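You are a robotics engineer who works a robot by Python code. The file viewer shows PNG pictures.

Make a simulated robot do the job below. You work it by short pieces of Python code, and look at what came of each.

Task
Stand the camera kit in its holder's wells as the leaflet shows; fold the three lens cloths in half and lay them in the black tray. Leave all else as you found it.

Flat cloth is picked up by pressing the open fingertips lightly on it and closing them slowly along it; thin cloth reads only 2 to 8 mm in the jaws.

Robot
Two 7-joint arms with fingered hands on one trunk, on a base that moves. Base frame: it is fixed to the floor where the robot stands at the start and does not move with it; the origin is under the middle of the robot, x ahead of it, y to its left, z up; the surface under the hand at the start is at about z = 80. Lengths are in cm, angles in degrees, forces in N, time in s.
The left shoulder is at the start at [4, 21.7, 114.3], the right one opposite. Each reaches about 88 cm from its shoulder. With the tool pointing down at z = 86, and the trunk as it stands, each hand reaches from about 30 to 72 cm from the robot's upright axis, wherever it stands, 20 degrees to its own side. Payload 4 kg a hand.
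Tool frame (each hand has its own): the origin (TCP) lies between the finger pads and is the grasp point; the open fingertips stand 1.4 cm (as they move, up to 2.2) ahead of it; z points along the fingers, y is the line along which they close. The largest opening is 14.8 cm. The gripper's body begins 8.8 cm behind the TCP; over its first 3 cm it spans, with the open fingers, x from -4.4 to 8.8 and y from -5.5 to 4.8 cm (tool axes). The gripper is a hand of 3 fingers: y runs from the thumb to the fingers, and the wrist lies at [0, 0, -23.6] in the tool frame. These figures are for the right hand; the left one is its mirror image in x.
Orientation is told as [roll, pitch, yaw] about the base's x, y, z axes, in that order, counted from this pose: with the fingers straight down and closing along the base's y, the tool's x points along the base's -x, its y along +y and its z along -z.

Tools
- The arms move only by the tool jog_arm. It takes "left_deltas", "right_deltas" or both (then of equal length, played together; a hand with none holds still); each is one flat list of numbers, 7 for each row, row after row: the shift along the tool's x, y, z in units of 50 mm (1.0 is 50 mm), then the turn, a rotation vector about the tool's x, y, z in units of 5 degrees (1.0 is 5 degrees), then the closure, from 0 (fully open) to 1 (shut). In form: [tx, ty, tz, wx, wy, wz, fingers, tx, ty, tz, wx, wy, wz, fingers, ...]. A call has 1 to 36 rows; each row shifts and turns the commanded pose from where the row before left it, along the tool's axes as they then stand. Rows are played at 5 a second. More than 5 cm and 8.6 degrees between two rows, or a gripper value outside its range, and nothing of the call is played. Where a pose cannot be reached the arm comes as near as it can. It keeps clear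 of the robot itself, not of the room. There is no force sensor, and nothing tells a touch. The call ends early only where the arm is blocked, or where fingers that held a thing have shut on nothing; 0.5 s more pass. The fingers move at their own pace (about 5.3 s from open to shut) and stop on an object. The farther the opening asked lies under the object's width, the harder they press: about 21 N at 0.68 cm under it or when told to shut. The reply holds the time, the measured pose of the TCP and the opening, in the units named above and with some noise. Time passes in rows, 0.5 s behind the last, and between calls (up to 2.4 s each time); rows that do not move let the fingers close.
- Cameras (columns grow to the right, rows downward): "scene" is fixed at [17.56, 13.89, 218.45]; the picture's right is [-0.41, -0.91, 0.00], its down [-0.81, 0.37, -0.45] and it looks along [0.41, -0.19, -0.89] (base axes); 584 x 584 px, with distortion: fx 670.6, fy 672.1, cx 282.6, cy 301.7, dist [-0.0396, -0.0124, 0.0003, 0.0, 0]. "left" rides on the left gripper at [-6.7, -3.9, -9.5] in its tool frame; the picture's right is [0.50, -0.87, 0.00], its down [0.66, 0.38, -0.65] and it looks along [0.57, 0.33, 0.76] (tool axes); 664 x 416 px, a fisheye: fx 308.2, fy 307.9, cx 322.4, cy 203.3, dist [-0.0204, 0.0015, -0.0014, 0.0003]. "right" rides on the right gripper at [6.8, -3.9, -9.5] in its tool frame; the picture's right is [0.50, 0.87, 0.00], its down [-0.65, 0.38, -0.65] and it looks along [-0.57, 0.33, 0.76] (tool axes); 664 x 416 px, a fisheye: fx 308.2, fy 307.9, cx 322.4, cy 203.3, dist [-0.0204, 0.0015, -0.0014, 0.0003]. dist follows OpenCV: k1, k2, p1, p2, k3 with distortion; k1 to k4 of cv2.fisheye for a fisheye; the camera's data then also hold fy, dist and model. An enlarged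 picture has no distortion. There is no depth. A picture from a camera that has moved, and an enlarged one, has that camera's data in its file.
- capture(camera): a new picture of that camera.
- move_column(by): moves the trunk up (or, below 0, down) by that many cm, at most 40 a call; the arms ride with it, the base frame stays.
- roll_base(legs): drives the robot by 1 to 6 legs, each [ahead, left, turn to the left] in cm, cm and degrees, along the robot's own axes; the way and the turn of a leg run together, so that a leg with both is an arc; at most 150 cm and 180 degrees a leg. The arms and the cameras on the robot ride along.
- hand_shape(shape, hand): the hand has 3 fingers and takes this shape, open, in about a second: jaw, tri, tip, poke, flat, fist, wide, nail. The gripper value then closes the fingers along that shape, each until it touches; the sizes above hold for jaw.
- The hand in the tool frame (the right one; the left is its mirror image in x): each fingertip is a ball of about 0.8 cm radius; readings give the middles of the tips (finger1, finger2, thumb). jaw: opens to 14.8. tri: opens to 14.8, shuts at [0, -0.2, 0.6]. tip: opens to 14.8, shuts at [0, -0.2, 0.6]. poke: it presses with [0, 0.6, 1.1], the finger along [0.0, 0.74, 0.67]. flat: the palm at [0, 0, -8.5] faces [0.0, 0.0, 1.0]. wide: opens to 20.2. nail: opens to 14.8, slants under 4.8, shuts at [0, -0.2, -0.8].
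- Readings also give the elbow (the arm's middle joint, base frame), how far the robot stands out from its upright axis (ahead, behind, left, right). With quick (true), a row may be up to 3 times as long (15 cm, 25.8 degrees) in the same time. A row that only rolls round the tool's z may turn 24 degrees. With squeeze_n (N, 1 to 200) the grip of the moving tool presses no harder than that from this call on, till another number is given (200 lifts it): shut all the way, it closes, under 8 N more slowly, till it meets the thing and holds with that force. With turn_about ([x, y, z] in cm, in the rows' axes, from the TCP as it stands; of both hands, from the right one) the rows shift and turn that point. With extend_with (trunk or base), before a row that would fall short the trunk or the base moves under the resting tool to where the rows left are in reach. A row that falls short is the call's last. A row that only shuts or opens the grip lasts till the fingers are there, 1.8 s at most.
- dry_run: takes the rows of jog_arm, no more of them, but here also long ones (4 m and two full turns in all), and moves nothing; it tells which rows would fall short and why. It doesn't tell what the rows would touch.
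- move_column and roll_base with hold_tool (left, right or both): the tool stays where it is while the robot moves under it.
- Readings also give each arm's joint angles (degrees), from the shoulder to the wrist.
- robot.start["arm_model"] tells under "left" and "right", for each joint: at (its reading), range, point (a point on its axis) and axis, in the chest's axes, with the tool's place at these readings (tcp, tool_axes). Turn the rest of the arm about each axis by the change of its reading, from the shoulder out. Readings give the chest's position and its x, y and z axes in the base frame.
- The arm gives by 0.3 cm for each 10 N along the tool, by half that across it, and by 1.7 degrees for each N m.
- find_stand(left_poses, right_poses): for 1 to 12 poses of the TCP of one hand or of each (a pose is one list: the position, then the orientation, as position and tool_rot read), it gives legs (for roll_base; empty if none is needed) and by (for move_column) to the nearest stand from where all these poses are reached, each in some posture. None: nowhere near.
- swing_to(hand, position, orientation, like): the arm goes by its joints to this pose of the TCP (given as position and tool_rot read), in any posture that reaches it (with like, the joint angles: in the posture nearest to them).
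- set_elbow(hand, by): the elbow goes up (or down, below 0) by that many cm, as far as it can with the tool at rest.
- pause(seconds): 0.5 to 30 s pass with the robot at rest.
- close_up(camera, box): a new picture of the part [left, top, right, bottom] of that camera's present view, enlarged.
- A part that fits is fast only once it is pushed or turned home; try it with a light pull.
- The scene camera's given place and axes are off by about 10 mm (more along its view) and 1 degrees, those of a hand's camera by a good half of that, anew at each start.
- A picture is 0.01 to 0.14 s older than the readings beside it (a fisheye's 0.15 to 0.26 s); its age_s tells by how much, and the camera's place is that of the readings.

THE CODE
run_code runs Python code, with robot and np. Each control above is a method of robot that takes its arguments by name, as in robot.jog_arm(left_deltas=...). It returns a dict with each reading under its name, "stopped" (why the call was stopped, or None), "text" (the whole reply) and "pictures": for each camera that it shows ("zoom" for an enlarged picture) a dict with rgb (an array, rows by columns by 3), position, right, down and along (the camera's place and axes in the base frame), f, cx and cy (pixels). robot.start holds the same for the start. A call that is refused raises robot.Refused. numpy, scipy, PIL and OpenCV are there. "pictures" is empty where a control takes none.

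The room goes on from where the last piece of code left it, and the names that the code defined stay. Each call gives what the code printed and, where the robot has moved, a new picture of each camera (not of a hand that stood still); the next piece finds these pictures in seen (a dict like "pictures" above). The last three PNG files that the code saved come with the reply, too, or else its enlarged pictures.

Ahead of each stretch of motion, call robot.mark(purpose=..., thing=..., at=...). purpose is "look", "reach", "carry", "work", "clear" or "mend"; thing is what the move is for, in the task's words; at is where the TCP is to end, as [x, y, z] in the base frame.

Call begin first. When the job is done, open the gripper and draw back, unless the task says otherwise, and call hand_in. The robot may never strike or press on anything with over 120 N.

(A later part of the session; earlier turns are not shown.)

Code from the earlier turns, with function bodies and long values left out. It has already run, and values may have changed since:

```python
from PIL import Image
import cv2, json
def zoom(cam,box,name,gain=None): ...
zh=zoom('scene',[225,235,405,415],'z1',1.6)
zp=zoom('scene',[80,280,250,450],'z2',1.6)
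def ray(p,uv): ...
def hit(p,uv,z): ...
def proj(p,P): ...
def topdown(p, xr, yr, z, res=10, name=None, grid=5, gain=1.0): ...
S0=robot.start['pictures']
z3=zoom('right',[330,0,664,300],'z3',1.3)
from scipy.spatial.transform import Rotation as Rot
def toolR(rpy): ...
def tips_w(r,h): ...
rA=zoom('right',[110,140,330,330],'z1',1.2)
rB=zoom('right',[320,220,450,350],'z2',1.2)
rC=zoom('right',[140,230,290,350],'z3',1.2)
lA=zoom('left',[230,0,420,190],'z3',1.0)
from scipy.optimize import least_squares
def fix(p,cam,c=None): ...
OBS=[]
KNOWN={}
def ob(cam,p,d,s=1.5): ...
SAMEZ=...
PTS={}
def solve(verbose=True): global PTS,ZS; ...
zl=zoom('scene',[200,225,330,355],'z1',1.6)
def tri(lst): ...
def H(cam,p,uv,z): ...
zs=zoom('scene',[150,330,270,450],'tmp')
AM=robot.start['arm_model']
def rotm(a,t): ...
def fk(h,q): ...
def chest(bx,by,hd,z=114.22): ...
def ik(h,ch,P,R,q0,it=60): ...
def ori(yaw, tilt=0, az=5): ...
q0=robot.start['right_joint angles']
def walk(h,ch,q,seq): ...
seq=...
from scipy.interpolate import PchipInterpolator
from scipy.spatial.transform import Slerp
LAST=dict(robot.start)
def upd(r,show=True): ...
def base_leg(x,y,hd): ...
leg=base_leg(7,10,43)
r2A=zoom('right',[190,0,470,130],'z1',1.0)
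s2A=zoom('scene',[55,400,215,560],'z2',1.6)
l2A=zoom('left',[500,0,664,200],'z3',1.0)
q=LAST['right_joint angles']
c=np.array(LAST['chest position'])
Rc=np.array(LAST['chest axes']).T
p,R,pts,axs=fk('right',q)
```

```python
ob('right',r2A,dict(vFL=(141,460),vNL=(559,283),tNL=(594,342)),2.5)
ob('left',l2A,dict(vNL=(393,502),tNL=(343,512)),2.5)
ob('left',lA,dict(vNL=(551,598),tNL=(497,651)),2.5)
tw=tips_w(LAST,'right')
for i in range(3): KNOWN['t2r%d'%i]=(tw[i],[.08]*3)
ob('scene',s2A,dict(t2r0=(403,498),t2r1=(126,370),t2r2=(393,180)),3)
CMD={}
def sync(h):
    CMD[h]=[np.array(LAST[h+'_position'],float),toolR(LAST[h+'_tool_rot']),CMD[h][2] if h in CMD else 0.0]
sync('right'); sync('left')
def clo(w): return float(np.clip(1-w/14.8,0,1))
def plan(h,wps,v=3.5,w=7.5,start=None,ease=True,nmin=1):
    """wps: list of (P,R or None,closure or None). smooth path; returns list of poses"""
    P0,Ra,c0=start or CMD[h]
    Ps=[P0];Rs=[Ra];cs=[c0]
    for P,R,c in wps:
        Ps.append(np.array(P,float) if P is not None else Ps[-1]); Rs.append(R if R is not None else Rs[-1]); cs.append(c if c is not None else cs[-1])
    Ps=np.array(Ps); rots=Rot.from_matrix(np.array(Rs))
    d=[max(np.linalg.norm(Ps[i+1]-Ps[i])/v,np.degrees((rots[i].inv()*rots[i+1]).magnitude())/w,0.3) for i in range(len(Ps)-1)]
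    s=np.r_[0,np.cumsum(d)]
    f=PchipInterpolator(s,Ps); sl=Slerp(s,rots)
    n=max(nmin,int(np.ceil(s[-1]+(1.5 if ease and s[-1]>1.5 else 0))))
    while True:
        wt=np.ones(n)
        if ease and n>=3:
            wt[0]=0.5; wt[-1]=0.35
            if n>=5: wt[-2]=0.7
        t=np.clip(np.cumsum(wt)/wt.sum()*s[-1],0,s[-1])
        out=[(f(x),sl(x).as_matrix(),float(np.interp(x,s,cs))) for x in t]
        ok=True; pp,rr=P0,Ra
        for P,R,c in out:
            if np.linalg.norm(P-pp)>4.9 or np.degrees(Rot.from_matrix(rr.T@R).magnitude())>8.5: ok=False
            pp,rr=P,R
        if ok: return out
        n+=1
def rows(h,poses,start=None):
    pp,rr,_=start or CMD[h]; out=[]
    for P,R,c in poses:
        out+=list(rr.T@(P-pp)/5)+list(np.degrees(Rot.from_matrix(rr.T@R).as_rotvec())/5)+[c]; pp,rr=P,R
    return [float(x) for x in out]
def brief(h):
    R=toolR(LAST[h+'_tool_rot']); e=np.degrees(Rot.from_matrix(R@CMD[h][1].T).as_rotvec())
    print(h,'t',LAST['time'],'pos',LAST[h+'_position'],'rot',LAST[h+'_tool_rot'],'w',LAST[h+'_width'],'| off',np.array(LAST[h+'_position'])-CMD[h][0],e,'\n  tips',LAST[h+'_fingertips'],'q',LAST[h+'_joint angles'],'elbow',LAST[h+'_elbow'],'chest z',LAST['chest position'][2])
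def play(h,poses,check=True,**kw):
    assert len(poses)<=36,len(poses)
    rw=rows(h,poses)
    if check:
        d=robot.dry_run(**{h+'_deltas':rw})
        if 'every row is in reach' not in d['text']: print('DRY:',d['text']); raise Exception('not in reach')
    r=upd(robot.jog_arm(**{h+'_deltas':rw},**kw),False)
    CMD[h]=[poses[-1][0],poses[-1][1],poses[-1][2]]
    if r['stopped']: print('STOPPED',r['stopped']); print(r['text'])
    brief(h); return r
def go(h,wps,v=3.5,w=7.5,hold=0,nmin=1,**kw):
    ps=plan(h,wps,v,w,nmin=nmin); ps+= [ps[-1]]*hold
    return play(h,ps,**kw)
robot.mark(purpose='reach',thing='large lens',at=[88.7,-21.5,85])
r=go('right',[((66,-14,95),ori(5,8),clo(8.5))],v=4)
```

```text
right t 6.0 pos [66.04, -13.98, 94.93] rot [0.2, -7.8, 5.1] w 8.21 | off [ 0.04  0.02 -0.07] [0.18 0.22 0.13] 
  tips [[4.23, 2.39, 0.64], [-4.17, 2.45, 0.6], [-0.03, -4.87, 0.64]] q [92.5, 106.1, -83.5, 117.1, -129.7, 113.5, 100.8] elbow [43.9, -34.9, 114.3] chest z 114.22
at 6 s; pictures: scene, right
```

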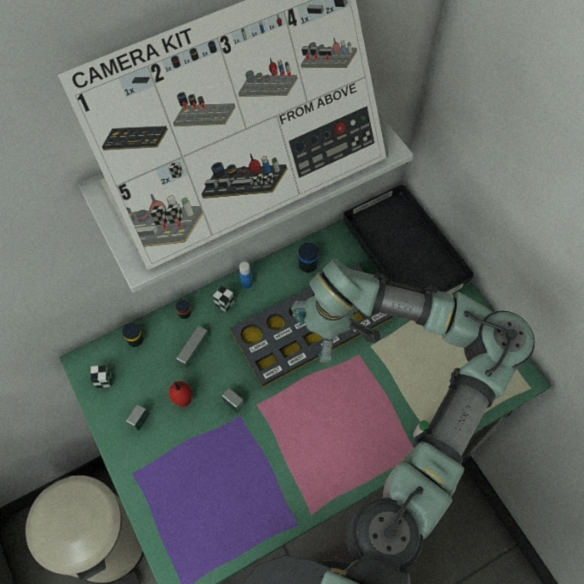

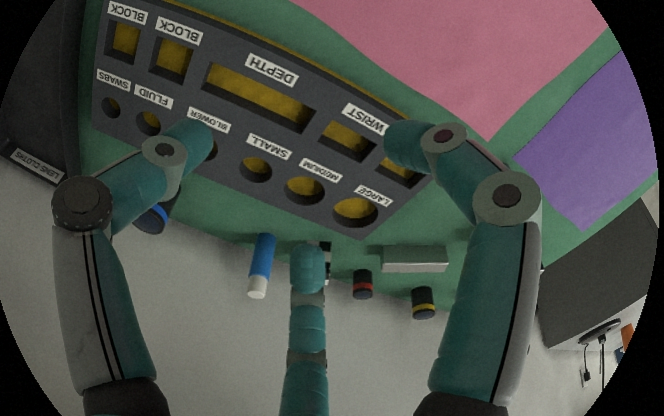

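```python
def knuck(p,st,uvs,az=30,off=-1.05):
    q=fix(p,'right'); R=toolR(st['right_tool_rot']); t=np.array(st['right_position'])
    o=R.T@(q['position']-t); u=np.array([np.cos(np.radians(az)),np.sin(np.radians(az)),0]); n=np.array([-u[1],u[0],0])
    for uv in uvs:
        d=R.T@ray(q,uv)[0]; k=(off-o@n)/(d@n); P=o+k*d; print(uv,'r %.2f z %.2f'%(P@u,P[2]))
knuck(S0['right'],robot.start,[(524,195),(505,117),(490,405)])
knuck(seen['right'],LAST,[(507,195),(444,135),(480,400)])
# holder frame + label detection
TH=5.0
def hf(u,v,z=None):
    a=np.radians(TH); return np.array([HO[0]+u*np.cos(a)-v*np.sin(a),HO[1]+u*np.sin(a)+v*np.cos(a),ZS['holder'] if z is None else z])
def td2w(c,r): return np.array([85-r/40,4-c/40,82.13])
LAB=dict(lL=td2w(262,460),lM=td2w(501,440),lS=td2w(708,421),lB=td2w(939,402),lF=td2w(1162,383),lSw=td2w(1342,368),lW1=td2w(277,727),lW2=td2w(512,707),lD=td2w(843,679),lB1=td2w(1157,652),lB2=td2w(1357,636))
def rect(p,C,hw,hh,res=40,th=5.0):
    a=np.radians(th); ex=np.array([np.cos(a),np.sin(a),0]); ey=np.array([-np.sin(a),np.cos(a),0])
    us=np.arange(hh,-hh-1e-6,-1/res); vs=np.arange(hw,-hw-1e-6,-1/res); U,V=np.meshgrid(us,vs,indexing='ij')
    P=np.array(C)+U.reshape(-1,1)*ex+V.reshape(-1,1)*ey; uv=proj(p,P)
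    im=cv2.remap(p['rgb'],uv[:,0].reshape(U.shape).astype(np.float32),uv[:,1].reshape(U.shape).astype(np.float32),cv2.INTER_LINEAR)
    return im,(lambda c,r: np.array(C)+(hh-r/res)*ex+(hw-c/res)*ey)
def labels(cam,p,add=True,sig=0.04,tag=''):
    q=fix(p,cam); out={}; msg=[]
    for n,C in LAB.items():
        C=PTS.get(n,C)
        if (C-q['position'])@q['along']<=0: continue
        im,w=rect(q,C,2.7,1.3); g=im.min(2).astype(np.uint8)
        if (im.max(2)==0).mean()>0.02: continue
        hi=np.percentile(g,92); lo=np.percentile(g,30)
        if hi-lo<35: continue
        m=(g>(hi+lo)/2).astype(np.uint8); m=cv2.morphologyEx(m,cv2.MORPH_CLOSE,np.ones((9,9),np.uint8))
        cs,_=cv2.findContours(m,cv2.RETR_EXTERNAL,cv2.CHAIN_APPROX_NONE)
        if not cs: continue
        c=max(cs,key=cv2.contourArea); hull=cv2.convexHull(c); M=cv2.moments(hull)
        if M['m00']<100: continue
        (_,_),(a,b),_=cv2.minAreaRect(hull); a,b=max(a,b)/40,min(a,b)/40
        if not(3.8<a<4.25 and 0.98<b<1.3 and M['m00']/1600/(a*b)>0.92): continue
        P=w(M['m10']/M['m00'],M['m01']/M['m00']); out[n]=proj(q,P)[0]; msg.append('%s(%.2f,%.2f)'%(n,*(P-C)[:2]))
    print(cam,' '.join(msg))
    if add and out:
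        pq={k:v for k,v in p.items() if k!='rgb'}
        for n,uv in out.items():
            d=np.linalg.norm(PTS.get(n,LAB[n])-q['position']); OBS.append((cam,pq,n+tag,uv,sig*p['f']/d))
    return out
SAMEZ['holder']+=list(LAB)
labels('scene',zh); labels('right',rA,sig=0.08); labels('right',seen['right'])
v3=seen['right']
r3A=zoom('right',[200,130,450,330],'z1',1.1)
r3B=zoom('right',[370,220,480,330],'z2',1.1)
r3C=zoom('right',[90,0,330,200],'z3',1.1)
labels('right',r3A);labels('right',r3C);
```

```text
(524, 195) r 6.52 z -4.94
(505, 117) r 7.59 z -2.00
(490, 405) r 4.40 z -8.76
(507, 195) r 6.14 z -4.77
(444, 135) r 5.62 z -1.64
(480, 400) r 4.24 z -8.64
scene lL(0.01,-0.00) lM(0.03,0.01) lS(-0.01,-0.01) lB(0.01,-0.01) lF(0.01,-0.01) lSw(0.02,0.01) lW1(0.01,0.01) lW2(0.01,0.01) lD(0.01,0.01) lB1(0.01,-0.01) lB2(0.04,0.02)
right lL(0.16,0.06) lM(0.17,0.03) lS(0.14,0.01) lB(0.15,-0.01) lF(0.15,-0.04) lSw(0.16,-0.03) lW1(0.14,0.09) lW2(0.14,0.04) lD(0.14,0.02) lB1(0.14,-0.03) lB2(0.17,-0.00)
right lL(0.26,0.06) lM(0.26,0.03) lS(0.23,-0.04) lB(0.24,-0.08) lF(0.25,-0.11) lSw(0.25,-0.14) lW2(0.20,0.02) lD(0.20,-0.00) lB1(0.18,-0.11)
right lL(0.28,0.15) lM(0.29,0.08) lS(0.25,0.04)
right lS(0.26,0.03) lB(0.26,-0.03) lF(0.27,-0.08) lSw(0.28,-0.12) lD(0.20,0.03) lB1(0.20,-0.07) lB2(0.22,-0.12)
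at 6 s; pictures: z1.png, z2.png, z3.png
```

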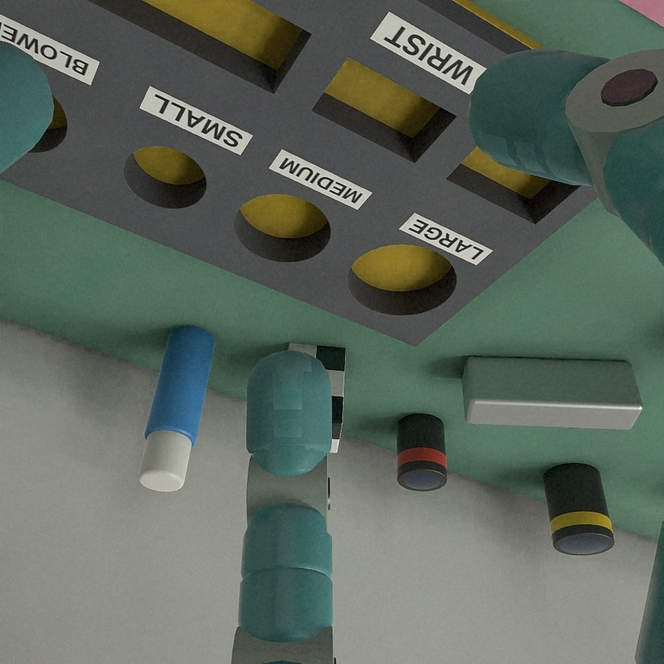

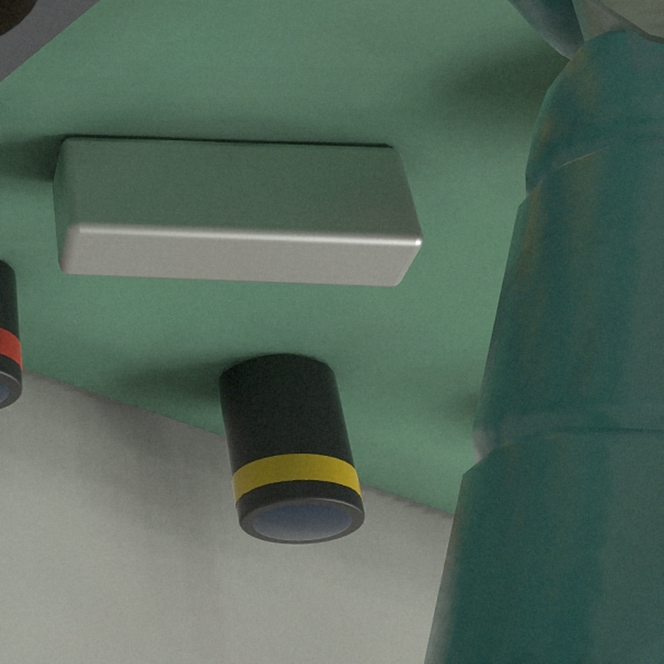

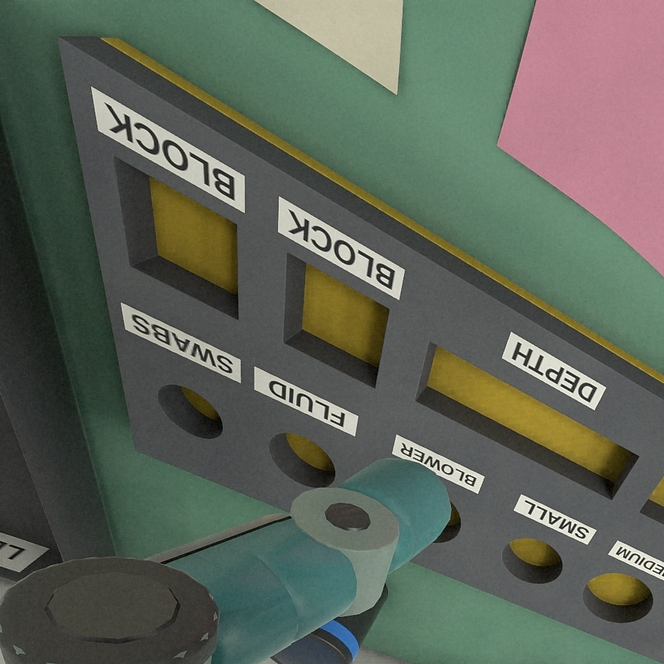

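```python
ob('right',r3A,dict(hBL=(416,345),LARGE=(402,279),MEDIUM=(282,227),SMALL=(165,177)),2)
ob('right',r3C,dict(hFR=(59,37),hBR=(134,449),yFL=(397,95),pFR=(497,145),SWABS=(190,411),FLUID=(302,459)),2)
solve(False)
from scipy.spatial import ConvexHull
from scipy.ndimage import map_coordinates, gaussian_filter
def cyl(r,h,z0=0,n=48):
    a=np.linspace(0,2*np.pi,n,endpoint=False); c=np.c_[r*np.cos(a),r*np.sin(a)]
    return np.vstack([np.c_[c,np.full(n,z0)],np.c_[c,np.full(n,z0+h)]])
def box(a,b,h,rr=0.0):
    cs=np.array([[sx*(a/2-rr),sy*(b/2-rr),h/2+sz*(h/2-rr)] for sx in(-1,1) for sy in(-1,1) for sz in(-1,1)])
    if rr==0: return cs
    d=np.array([[np.cos(t)*np.cos(f),np.cos(t)*np.sin(f),np.sin(t)] for t in np.radians([-90,-45,0,45,90]) for f in np.radians(np.arange(0,360,45))])
    return np.unique(np.round((cs[:,None]+rr*d[None]).reshape(-1,3),4),axis=0)
def poseR(x): return Rot.from_rotvec(np.radians([x[3],x[4],0])).as_matrix()@rotm([0,0,1],x[5])
def teal(rgb):
    f=rgb.astype(float)+1; m=(f[...,2]>1.35*f[...,0])&(f[...,1]>1.35*f[...,0])&(f[...,2]<1.25*f[...,1])&(f[...,2]>0.88*f[...,1])&(f[...,1]>25)
    m=cv2.morphologyEx(m.astype(np.uint8),cv2.MORPH_OPEN,np.ones((7,7),np.uint8))
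    return cv2.dilate(m,np.ones((9,9),np.uint8))>0
def fit(model,x0,views,free,search=(0.5,0.25,0.12,0.1),name=None,prior=None,dims=None):
    """model: f(dims)->pts ; x=[x,y,z,rx,ry,yaw,*dims]"""
    x=np.array(list(x0)+list(dims or []),float); free=list(free)
    V=[(fix(p,c),gaussian_filter(np.sqrt(p['rgb'].astype(float)),(1.2,1.2,0)),teal(p['rgb']) if c!='scene' else None) for c,p in views]
    W=lambda x:(model(x[6:]) if callable(model) else model)@poseR(x).T+x[:3]
    for sr in search:
        cons=[]
        for q,im,tm in V:
            P=W(x); uv=proj(q,P); hv=ConvexHull(uv).vertices; ppc=q['f']/np.linalg.norm(x[:3]-q['position']); S=[]
            per=[np.linalg.norm(uv[hv[(i+1)%len(hv)]]-uv[hv[i]]) for i in range(len(hv))]; cum=np.r_[0,np.cumsum(per)]
            for s in np.linspace(0,cum[-1],120,endpoint=False):
                i=np.searchsorted(cum,s,'right')-1; a,b=hv[i],hv[(i+1)%len(hv)]; t=(s-cum[i])/per[i]
                u=uv[a]*(1-t)+uv[b]*t; tg=(uv[b]-uv[a])/per[i]; nrm=np.array([tg[1],-tg[0]])
                L=max(3,sr*ppc); ks=np.arange(-L,L+.01,0.5); pts=u+ks[:,None]*nrm
                if pts.min()<3 or pts[:,0].max()>im.shape[1]-4 or pts[:,1].max()>im.shape[0]-4: continue
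                if tm is not None and tm[pts[:,1].astype(int),pts[:,0].astype(int)].any(): continue
                pr=np.mean([[map_coordinates(im[...,ch],[(pts+o*tg)[:,1],(pts+o*tg)[:,0]],order=1) for ch in range(3)] for o in(-2,0,2)],0)
                g=np.linalg.norm(np.gradient(pr,axis=1),axis=0); k=np.argmax(g*np.exp(-0.5*(ks/(1.2*L))**2))
                if g[k]<0.06 or k in(0,len(ks)-1): continue
                S.append((a,b,t,nrm,pts[k]))
            cons.append((q,ppc,S))
        def res(y):
            xx=x.copy(); xx[free]=y; P=W(xx); r=[]
            for q,ppc,S in cons:
                if not S: continue
                uv=proj(q,P); a=np.array([s[0] for s in S]); b=np.array([s[1] for s in S]); t=np.array([s[2] for s in S])[:,None]
                r+=list((((uv[a]*(1-t)+uv[b]*t)-np.array([s[4] for s in S]))*np.array([s[3] for s in S])).sum(1)/ppc/0.03)
            for i,(m,sd) in (prior or {}).items(): r.append((xx[i]-m)/sd)
            return np.array(r)
        s=least_squares(res,x[free],loss='cauchy'); x[free]=s.x
    print('fit',np.round(x,2),'n',[len(c[2]) for c in cons],'inl %.2f'%(np.abs(s.fun)<1.5).mean())
    if name:
        ims=[]
        for (q,ppc,S) in cons:
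            im=(255*(q['rgb']/255.)**0.7).astype(np.uint8).copy(); uv=proj(q,W(x)); hv=ConvexHull(uv).vertices
            c=uv[hv].mean(0); hs=max(np.ptp(uv[:,0]),np.ptp(uv[:,1]))*0.8; k=450/(2*hs)
            M=np.array([[k,0,225-k*c[0]],[0,k,225-k*c[1]]]); im=cv2.warpAffine(im,M,(450,450),flags=cv2.INTER_CUBIC)
            cv2.polylines(im,[np.int32(np.round(((uv[hv]-c)*k+225)*16))],True,(255,0,255),1,cv2.LINE_AA,4)
            for s_ in S: cv2.circle(im,tuple(np.int32(np.round((s_[4]-c)*k+225))),1,(255,255,0),-1)
            ims.append(im)
        FIG[name]=np.hstack(ims)
    return x
FIG={}
def show(names,fn='z1'):
    w=max(FIG[n].shape[1] for n in names)
    Image.fromarray(np.vstack([np.pad(FIG[n],((0,0),(0,w-FIG[n].shape[1]),(0,0))) for n in names])).save(fn+'.png')
cm=lambda d:cyl(d[0],d[1])
OBJ={}
OBJ['large']=fit(cm,[88.8,-21.5,80,0,0,0],[('scene',zl),('right',rC)],[0,1,6,7],dims=[2.2,5.6],name='a')
OBJ['medium']=fit(cm,[87.3,21.3,80,0,0,0],[('scene',zp),('right',rB),('right',r3B)],[0,1,2,6,7],dims=[1.8,4.6],name='b')
OBJ['small']=fit(cm,[88.8,9.1,80,0,0,0],[('scene',zp),('right',r3A)],[0,1,6,7],dims=[1.4,3.6],name='c')
show('abc')
```

```text
cost 20.083494984055267 n 156
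{'scene': array([-0.25,  0.58,  2.49,  0.18, -1.  ,  0.35]), 'left': array([ 0.38, -0.  , -0.  ,  0.28,  0.39, -0.33]), 'right': array([ 0.73, -0.16,  0.12, -0.16, -0.  ,  0.24])}
sd [0.45 0.36 0.19 0.15 0.19 0.1  0.12 0.11 0.12 0.23 0.25 0.21 0.07 0.08 0.11 0.08 0.07 0.09 0.11 0.15]
{'holder': np.float64(82.32031817457006), 'cloth': np.float64(80.1600972909218)}
fit [ 88.89 -21.58  80.     0.     0.     0.     2.25   6.04] n [119, 120] inl 0.77
fit [87.56 21.41 80.07  0.    0.    0.    1.87  4.73] n [119, 120, 120] inl 0.88
fit [89.05  9.17 80.    0.    0.    0.    1.45  3.83] n [120, 120] inl 0.78
at 6 s; pictures: z1.png
```

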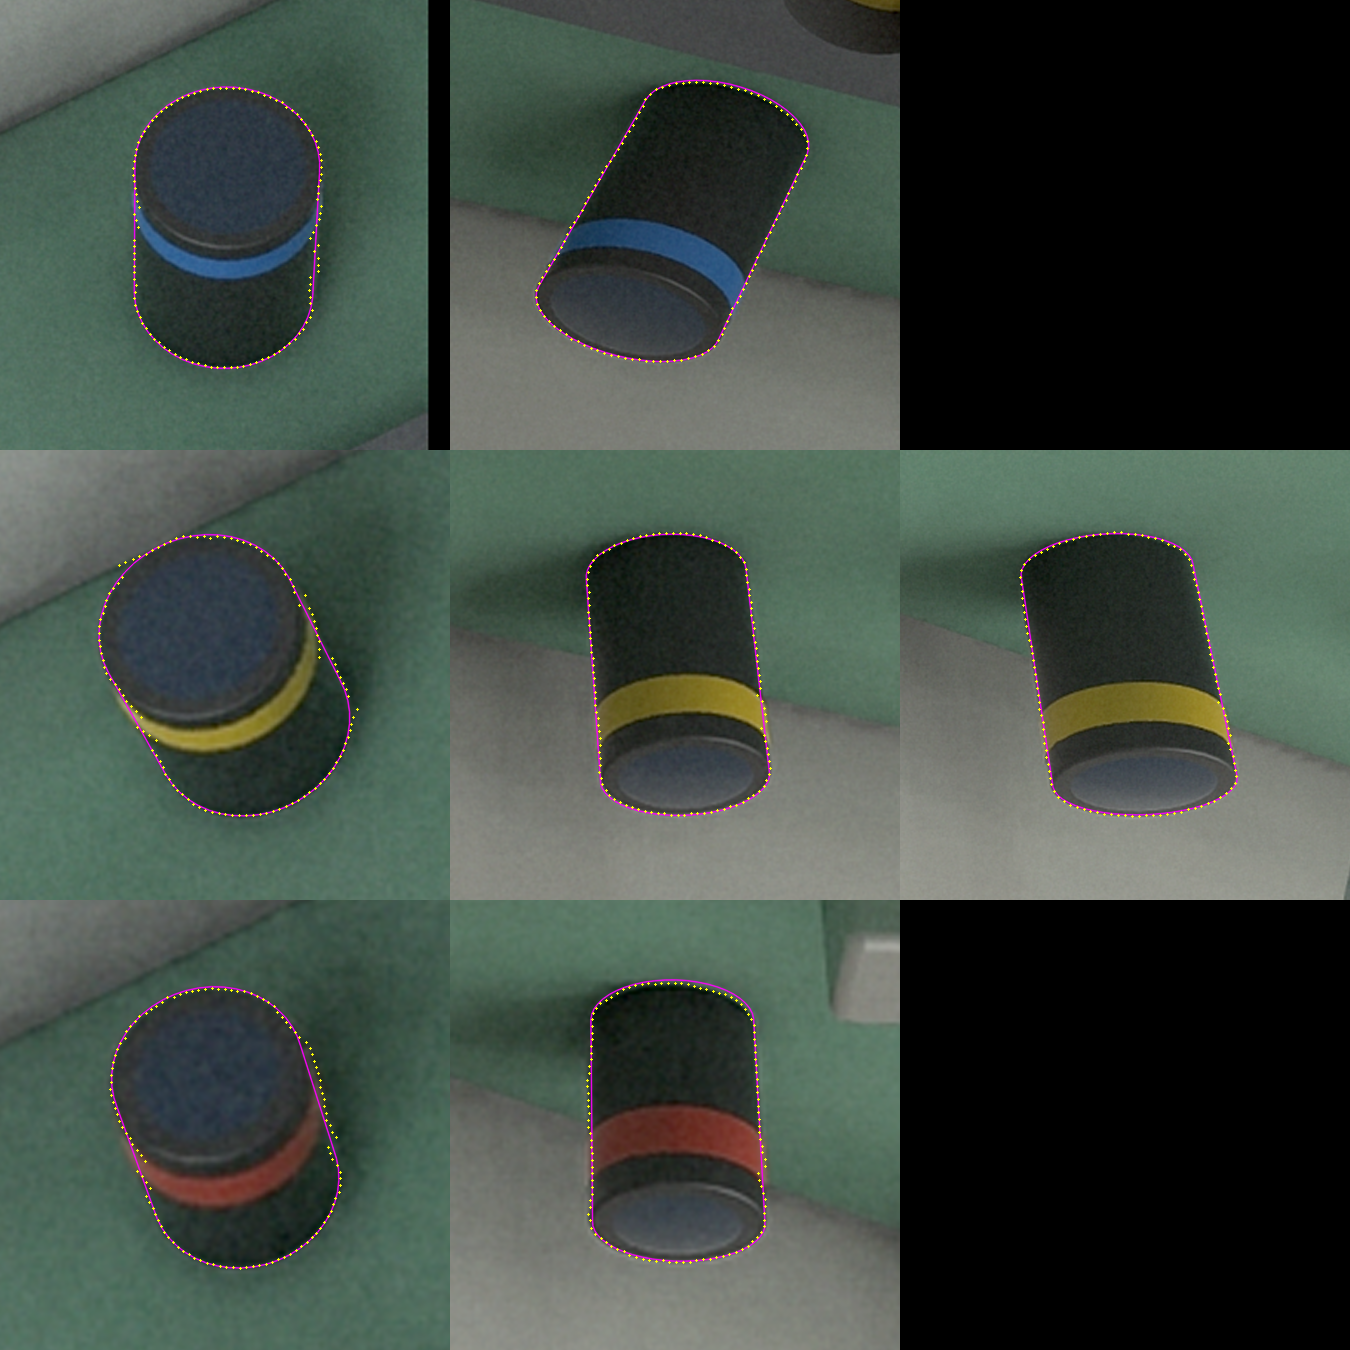

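```python
bm=lambda d:box(d[0],d[1],d[2],0.2)
sA=robot.close_up(camera='scene',box=[395,405,445,455])['pictures']['zoom']
# yaw for cameras: local +x is the lens side
OBJ['depth']=fit(bm,[79.9,10.6,80.05,0,0,36],[('scene',zp),('right',r3B)],[0,1,5,6,7,8],dims=[2.4,8.9,2.5],name='a')
OBJ['wristA']=fit(bm,[64.6,7.05,80.05,0,0,116.5],[('scene',zs),('right',rB)],[0,1,5,6,7,8],dims=[2.2,4.1,4.1],name='b')
OBJ['wristB']=fit(bm,[69.3,26.45,80.05,0,0,217],[('scene',zp),('right',rB)],[0,1,5,6,7,8],dims=[2.2,4.1,4.1],name='c')
show('abc','z1')
km=lambda d:box(d[0],d[0],d[1])
OBJ['block1']=fit(km,[87.3,0,80.05,0,0,-61],[('scene',zl),('right',rC)],[0,1,5,6,7],dims=[3.1,4.65],name='a')
OBJ['block2']=fit(km,[81.0,30.8,80.05,0,0,-107],[('scene',zp),('right',rB)],[0,1,5,6,7],dims=[3.1,4.65],name='b')
fm=lambda d:np.vstack([cyl(d[0],d[1]*0.72),cyl(d[0]*0.85,0,d[1]-0.1)])
OBJ['fluid']=fit(fm,[90,-6.4,80.05,0,0,0],[('scene',zl),('right',rC),('right',r3A)],[0,1,6,7],dims=[1.25,8.3],name='c')
show('abc','z2')
OBJ['swab']=fit(fm,[42.5,-25,80.05,0,0,0],[('scene',sA),('right',z3)],[0,1,6,7],dims=[1.05,7.2],name='a')
show('a','z3')
```

```text
fit [79.91 10.44 80.05  0.    0.   36.14  2.4   8.9   2.5 ] n [118, 72] inl 0.57
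fit [ 64.68   7.09  80.05   0.     0.   114.77   2.2    4.1    4.1 ] n [117, 120] inl 0.76
fit [ 69.44  26.51  80.05   0.     0.   216.33   2.2    4.1    4.1 ] n [116, 119] inl 0.79
fit [ 87.39   0.    80.05   0.     0.   -59.46   3.12   4.78] n [118, 111] inl 0.78
fit [  81.17   30.81   80.05    0.      0.   -108.67    3.14    4.73] n [109, 115] inl 0.84
fit [90.04 -6.52 80.05  0.    0.    0.    1.26  8.54] n [117, 116, 117] inl 0.71
fit [ 42.62 -25.09  80.05   0.     0.     0.     1.09   7.02] n [106, 120] inl 0.67
at 6 s; pictures: z1.png, z2.png, z3.png
```

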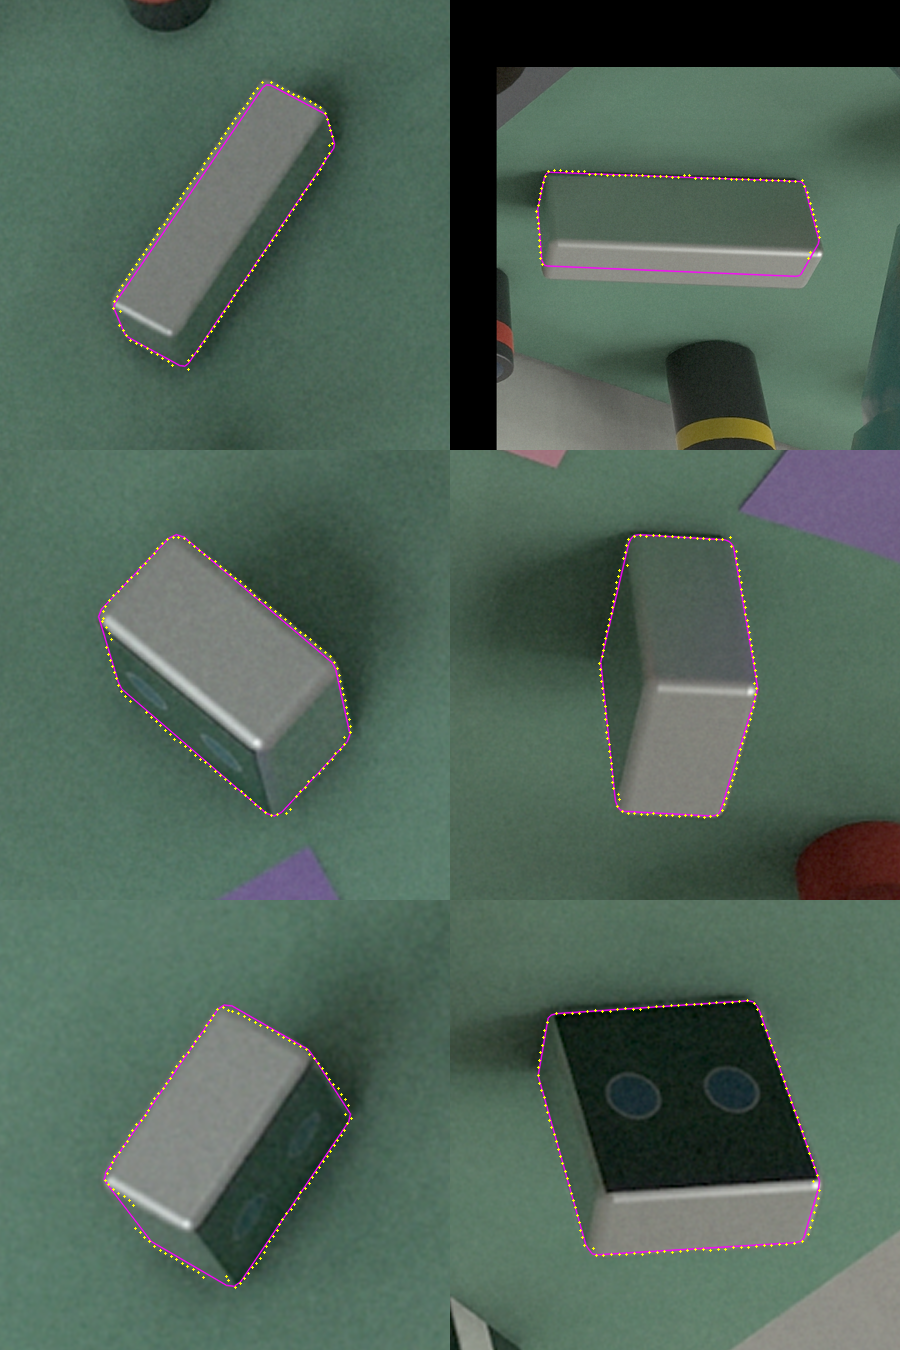

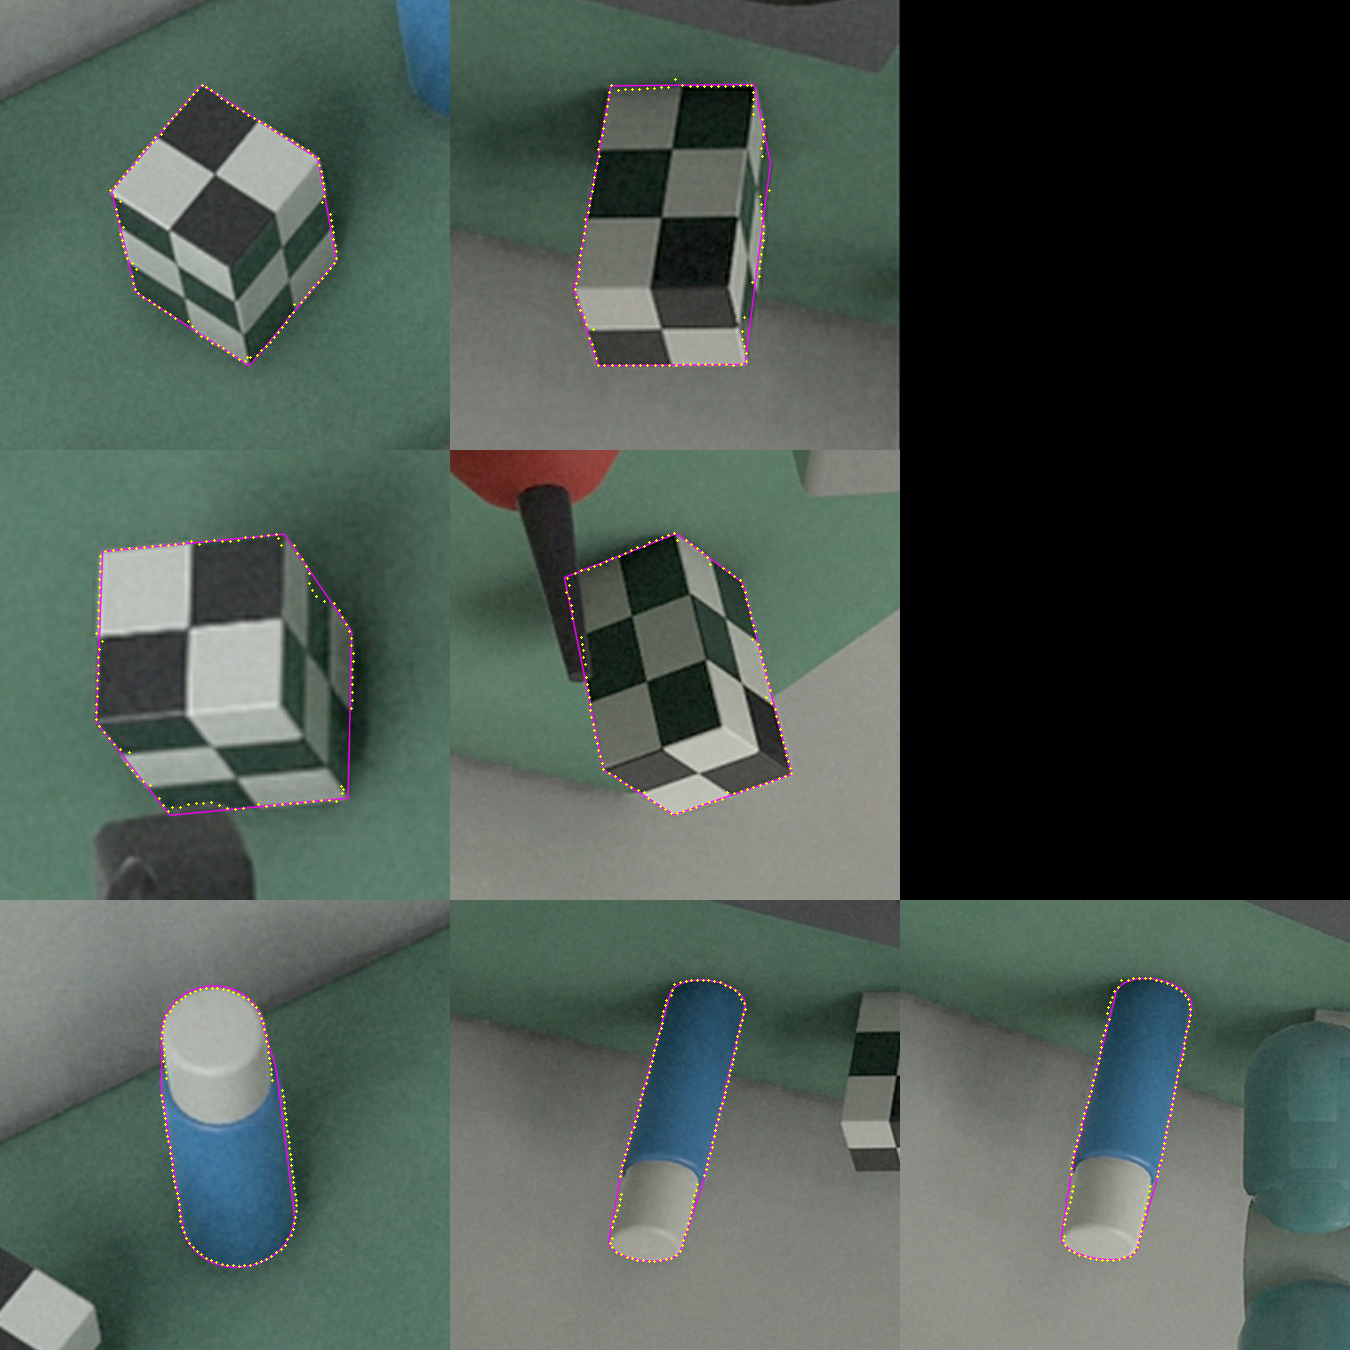

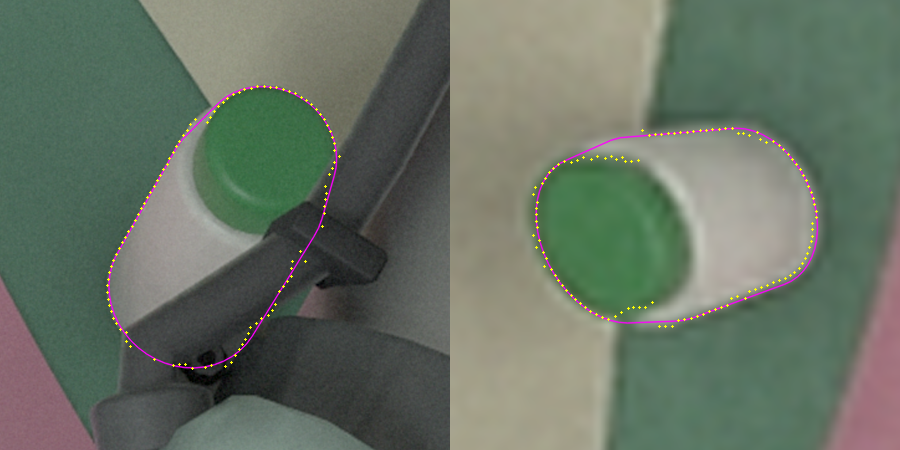

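```python
def box(a,b,h,rr=0.0):
    cs=np.array([[sx*(a/2-rr),sy*(b/2-rr),h/2+sz*(h/2-rr)] for sx in(-1,1) for sy in(-1,1) for sz in(-1,1)])
    if rr==0: return cs
    d=np.array([[np.cos(t)*np.cos(f),np.cos(t)*np.sin(f),np.sin(t)] for t in np.radians([-45,0,45]) for f in np.radians(np.arange(0,360,45))]+[[0,0,1],[0,0,-1]])
    return (cs[:,None]+rr*d[None]).reshape(-1,3)
OBJ['depth']=fit(bm,[80,10.5,80.05,0,0,36],[('scene',zp),('right',r3B)],[0,1,5,6,7,8],dims=[2.5,9,2.7])
OBJ['wristA']=fit(bm,OBJ['wristA'][:6],[('scene',zs),('right',rB)],[0,1,5,6,7,8],dims=[2.2,4.1,4.1])
OBJ['wristB']=fit(bm,OBJ['wristB'][:6],[('scene',zp),('right',rB)],[0,1,5,6,7,8],dims=[2.2,4.1,4.1])
print(tri([('scene',zp,(329,350)),('right',rB,(355,485))]), H('right',rB,(307,241),80.05))
OBJ['blower']=np.array([69.95,16.55,80.05,0,0,0,2.35,11.0])
SHAPE=dict(large=('c',2.25,6.0),medium=('c',1.87,4.75),small=('c',1.45,3.8),fluid=('c',1.26,8.5),swab=('c',1.08,7.1),blower=('b',),depth=('x',2.5,9,2.7),wristA=('x',2.3,4.2,4.2),wristB=('x',2.3,4.2,4.2),block1=('x',3.15,3.15,4.75),block2=('x',3.15,3.15,4.75))
def sd_cyl(P,r,z0,z1):
    a=np.hypot(P[:,0],P[:,1])-r; b=np.maximum(z0-P[:,2],P[:,2]-z1); return np.hypot(np.maximum(a,0),np.maximum(b,0))+np.minimum(np.maximum(a,b),0)
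def sd_box(P,a,b,z0,z1):
    d=np.c_[np.abs(P[:,0])-a/2,np.abs(P[:,1])-b/2,np.maximum(z0-P[:,2],P[:,2]-z1)]; return np.linalg.norm(np.maximum(d,0),axis=1)+np.minimum(d.max(1),0)
def sd_obj(n,P):
    x=OBJ[n]; L=(P-x[:3])@poseR(x); s=SHAPE[n]
    if s[0]=='c': return sd_cyl(L,s[1],0,s[2])
    if s[0]=='x': return sd_box(L,s[1],s[2],0,s[3])
    return np.min([sd_cyl(L,1.65,0,7.3),sd_cyl(L,2.35,3.2,6.2),sd_cyl(L,0.5,0,11.1)],0)
R5=rotm([0,0,1],4.9)
def sd_env(P):
    L=P@R5; d={}
    d['backwall']=94.4-L[:,0]; d['rightwall']=L[:,1]+60.3
    d['shelf']=sd_box(L-[84,-14.8,0],23.5,51,126,170)
    d['table']=sd_box(L-[64,-14.5,0],58.5,90,70,80.05)
    d['holder']=sd_box((P-[74.2,-15.6,0])@R5,15,33,80,82.3)
    t=(P-[82.7,-43.95,0])@R5; d['trayrim']=np.hypot(sd_box(np.c_[t[:,:2],np.zeros(len(t))],29,17.4,-50,50),np.maximum(P[:,2]-83,0))-0.2
    return d
def hand_spheres(w,h='right'):
    r=w/2+0.8; xs=[0.8,2.5,4.9,8.2]
    pr=[(r,0.6,0.9),(np.interp(r,xs,[3,4.2,5.6,7.6]),np.interp(r,xs,[-.8,-1.2,-1.64,-2]),1.1),(np.interp(r,xs,[5,5.6,6.15,6.5]),np.interp(r,xs,[-3.8,-4.3,-4.8,-4.9]),1.3),(4,-9,1.3)]
    S=[];N=[]
    for az in (30,150,270):
        for i in range(3):
            for t in (0,.33,.66):
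                a=np.array(pr[i])*(1-t)+np.array(pr[i+1])*t; S.append([a[0]*np.cos(np.radians(az)),a[0]*np.sin(np.radians(az)),a[1],a[2]]); N.append('f%d.%d'%(az,i))
    for az in range(0,360,30): S.append([3.2*np.cos(np.radians(az)),3.2*np.sin(np.radians(az)),-10.7,2.2]); N.append('palm')
    S+=[[0,0,-10.5,2],[7.3,-4.2,-10.2,1.8],[5.5,-3.2,-12,1.2],[0,0,-17,5],[0,0,-23.6,7]]; N+=['palm','cam','cam','neck','wrist']
    S=np.array(S,float)
    if h=='left': S[:,0]*=-1
    return S,N
def obj_spheres(n):
    s=SHAPE[n]
    if s[0]=='c': return np.vstack([cyl(s[1],0,z,12)[:12] for z in (0,s[2]/2,s[2])])
    if s[0]=='b': return np.vstack([cyl(r,0,z,12)[:12] for r,z in((1.65,0),(2.35,3.5),(2.35,6),(.4,11))])
    return np.array([[a*s[1]/2,b*s[2]/2,c*s[3]] for a in(-1,0,1) for b in(-1,-.5,0,.5,1) for c in(0,1)])
HELD={}
def clear(h,poses,skip=(),lim=1.5,sub=2):
    best={}; pp=CMD[h]; wnow=LAST[h+'_width']
    for i,(P,R,c) in enumerate(poses):
        for t in np.arange(1,sub+1)/sub:
            Pp=pp[0]*(1-t)+P*t; w=wnow if h in HELD else 14.8*(1-c)
            S,N=hand_spheres(w,h); C=S[:,:3]@R.T+Pp; rad=S[:,3]; N=list(N)
            if h in HELD:
                n,po,Ro=HELD[h]; O=(obj_spheres(n)@Ro.T+po)@R.T+Pp; C=np.vstack([C,O]); rad=np.r_[rad,np.zeros(len(O))]; N+=['load']*len(O)
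            D=sd_env(C); D.update({n:sd_obj(n,C) for n in OBJ if not(h in HELD and HELD[h][0]==n)})
            for k,d in D.items():
                if k in skip: continue
                d=d-rad
                for grp in (True,False):
                    m=np.array([x=='load' for x in N])==grp
                    if not m.any(): continue
                    j=np.where(m)[0][np.argmin(d[m])]; kk=k+('/load' if grp else '')
                    if kk not in best or d[j]<best[kk][0]: best[kk]=(round(float(d[j]),2),N[j],i)
        pp=(P,R,c)
    out={k:v for k,v in best.items() if v[0]<lim}
    print('clearance',out,'rows',len(poses)); return out
def tcp_for(tipc,R): return np.array(tipc)-0.6*R[:,2]
Rg=ori(35,10,0); G=tcp_for([*OBJ['large'][:2],84.6],Rg)
ps=plan('right',[((78,-19.5,91),ori(25,10,0),clo(7.2)),(G+[-0.5,0,4.3],Rg,clo(6.8))])
clear('right',ps,lim=3); clear('right',ps+[(G,Rg,clo(6.8))],lim=3)
```

```text
fit [79.89 10.45 80.05  0.    0.   36.32  2.41  8.94  2.97] n [118, 120] inl 0.89
fit [ 64.67   7.08  80.05   0.     0.   115.44   2.27   4.09   4.15] n [119, 120] inl 0.94
fit [ 69.43  26.51  80.05   0.     0.   216.39   2.21   4.11   4.14] n [115, 120] inl 0.83
(array([69.83, 16.51, 90.88]), [0.02, 0.02]) [70.17 16.89 80.05]
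clearance {'large': (2.33, 'f30.0', 8)} rows 9
clearance {'table': (2.92, 'f30.0', 9), 'holder': (2.04, 'f30.0', 9), 'large': (0.99, 'f30.0', 9)} rows 10
at 6 s; pictures: none, as the robot has not moved
```

```python
SHAPE['depth']=('x',2.45,9,3.0)
def look(cam,P,half,name=None):
    p=robot.capture(camera=cam)['pictures'][cam]; q=fix(p,cam); uv=proj(q,P)[0]
    d=np.linalg.norm(np.array(P)-q['position']); k=half*p['f']/d
    Hh,Ww=p['rgb'].shape[:2]; k=min(k,Hh/2-1)
    cx=np.clip(uv[0],k,Ww-k); cy=np.clip(uv[1],k,Hh-k)
    z=robot.close_up(camera=cam,box=[int(cx-k),int(cy-k),int(cx+k),int(cy+k)])['pictures']['zoom']
    if name: Image.fromarray((255*(z['rgb']/255.)**0.75).astype(np.uint8)).save(name+'.png')
    return z
r=play('right',ps)
labels('right',r['pictures']['right'])
zz=look('right',OBJ['large'][:3]+[0,0,3],5)
x=fit(cm,OBJ['large'][:6],[('right',zz)],[0,1,7],dims=[2.25,6.0],name='a'); show('a')
```

```text
right t 9.4 pos [88.26, -21.53, 89.63] rot [-5.8, -7.9, 35.3] w 6.75 | off [-0.03  0.05  0.14] [-0.18  0.21 -0.12] 
  tips [[3.57, 2.08, 0.59], [-3.6, 2.09, 0.6], [-0.02, -4.14, 0.66]] q [84.9, 79.5, -85.5, 46.1, -120.5, 94.7, 35.8] elbow [55.9, -23.1, 113.7] chest z 114.22
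Traceback (most recent call last):
  File "code24", line 11, in <module>
    labels('right',r['pictures']['right'])
                   ~~~~~~~~~~~~~^^^^^^^^^
KeyError: 'right'
at 9 s; pictures: scene, right
```

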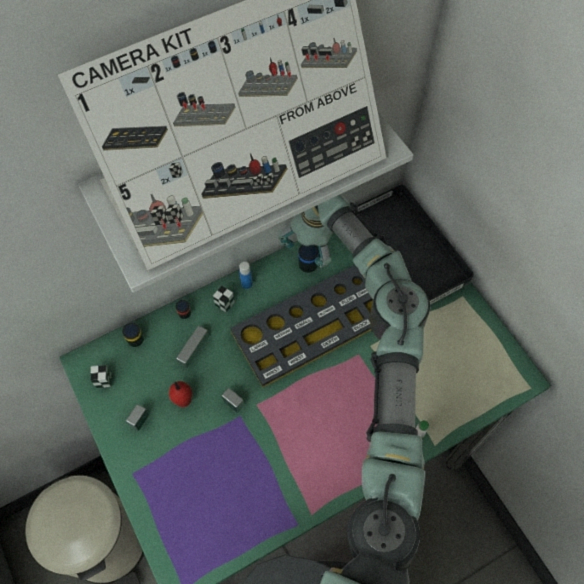

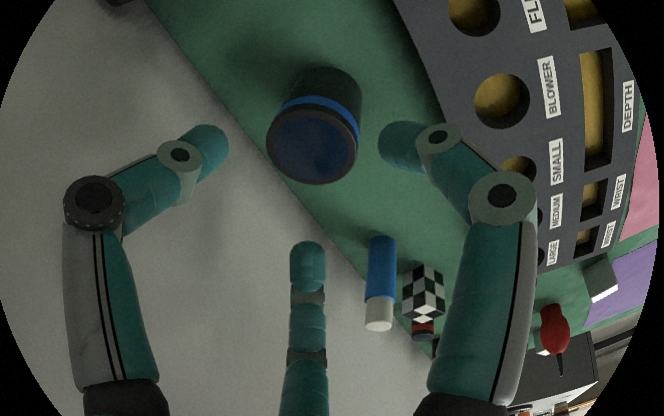

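```python
def cap(cam): return robot.capture(camera=cam)['pictures'][cam]
labels('right',seen['right'])
zz=look('right',OBJ['large'][:3]+[0,0,3],5)
x=fit(cm,OBJ['large'][:6],[('right',zz)],[0,1,7],dims=[2.25,6.0],name='a')
z4=look('right',[88.5,-3,84],8)
fit(fm,OBJ['fluid'][:6],[('right',z4)],[0,1],dims=OBJ['fluid'][6:],name='b')
fit(km,OBJ['block1'][:6],[('right',z4)],[0,1,5],dims=OBJ['block1'][6:],name='c')
show('abc')
knuck(seen['right'],LAST,[(502,195),(438,137)])
print({k:v for k,v in seen['right'].items() if k!='rgb'},{k:v for k,v in zz.items() if k!='rgb'})
```

```text
right lL(-0.11,0.14) lM(-0.13,0.14) lS(-0.12,0.12) lB(-0.13,0.12) lW1(-0.09,0.12) lW2(-0.13,0.17) lD(-0.12,0.12)
fit [ 88.73 -21.49  80.     0.     0.     0.     2.25   6.07] n [119] inl 0.86
Traceback (most recent call last):
  File "code25", line 6, in <module>
    fit(fm,OBJ['fluid'][:6],[('right',z4)],[0,1],dims=OBJ['fluid'][6:],name='b')
    ~~~^^^^^^^^^^^^^^^^^^^^^^^^^^^^^^^^^^^^^^^^^^^^^^^^^^^^^^^^^^^^^^^^^^^^^^^^^
  File "code21", line 22, in fit
    x=np.array(list(x0)+list(dims or []),float); free=list(free)
                             ^^^^^^^^^^
ValueError: The truth value of an array with more than one element is ambiguous. Use a.any() or a.all()
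at 9 s; pictures: 055_zoom.png, 057_zoom.png
```

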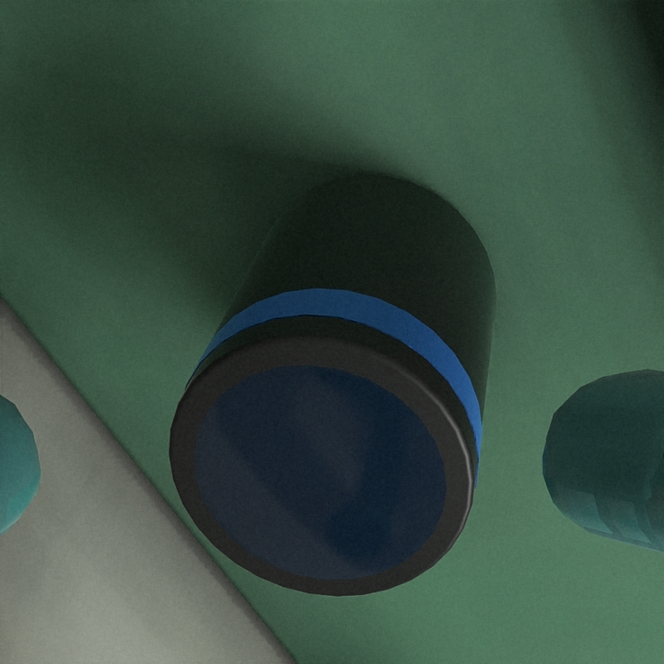

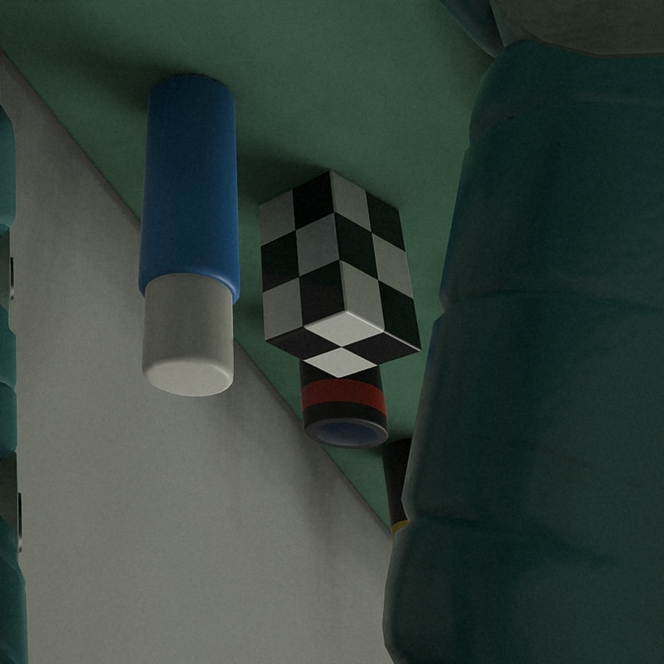

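```python
G=tcp_for([88.76,-21.55,84.55],Rg)
ps=plan('right',[(G,Rg,clo(6.2))],v=2.0)
ps+=[(G,Rg,1.0)]*2
r=play('right',ps,squeeze_n=12)
zz=look('right',OBJ['large'][:3]+[0,0,3],5)
x=fit(cm,OBJ['large'][:6],[('right',zz)],[0,1,2,3,4],dims=[2.25,6.05],name='a'); show('a')
print(tips_w(LAST,'right'))
```

```text
right t 12.1 pos [88.58, -21.53, 85.25] rot [-5.8, -7.9, 35.3] w 4.1 | off [-0.08  0.02  0.11] [-0.18  0.21 -0.12] 
  tips [[2.51, 1.38, 0.5], [-2.33, 1.33, 0.65], [-0.05, -2.81, 0.69]] q [80.3, 77.6, -90.5, 42.6, -110.1, 85.3, 37.8] elbow [56.5, -22.1, 112.5] chest z 114.24
fit [ 88.74 -21.5   80.02   0.99  -0.99   0.     2.25   6.05] n [85] inl 0.92
[[ 85.86 -21.84  84.27]
 [ 89.82 -19.11  84.8 ]
 [ 90.32 -23.81  84.86]]
at 12 s; pictures: scene, right, z1.png
```

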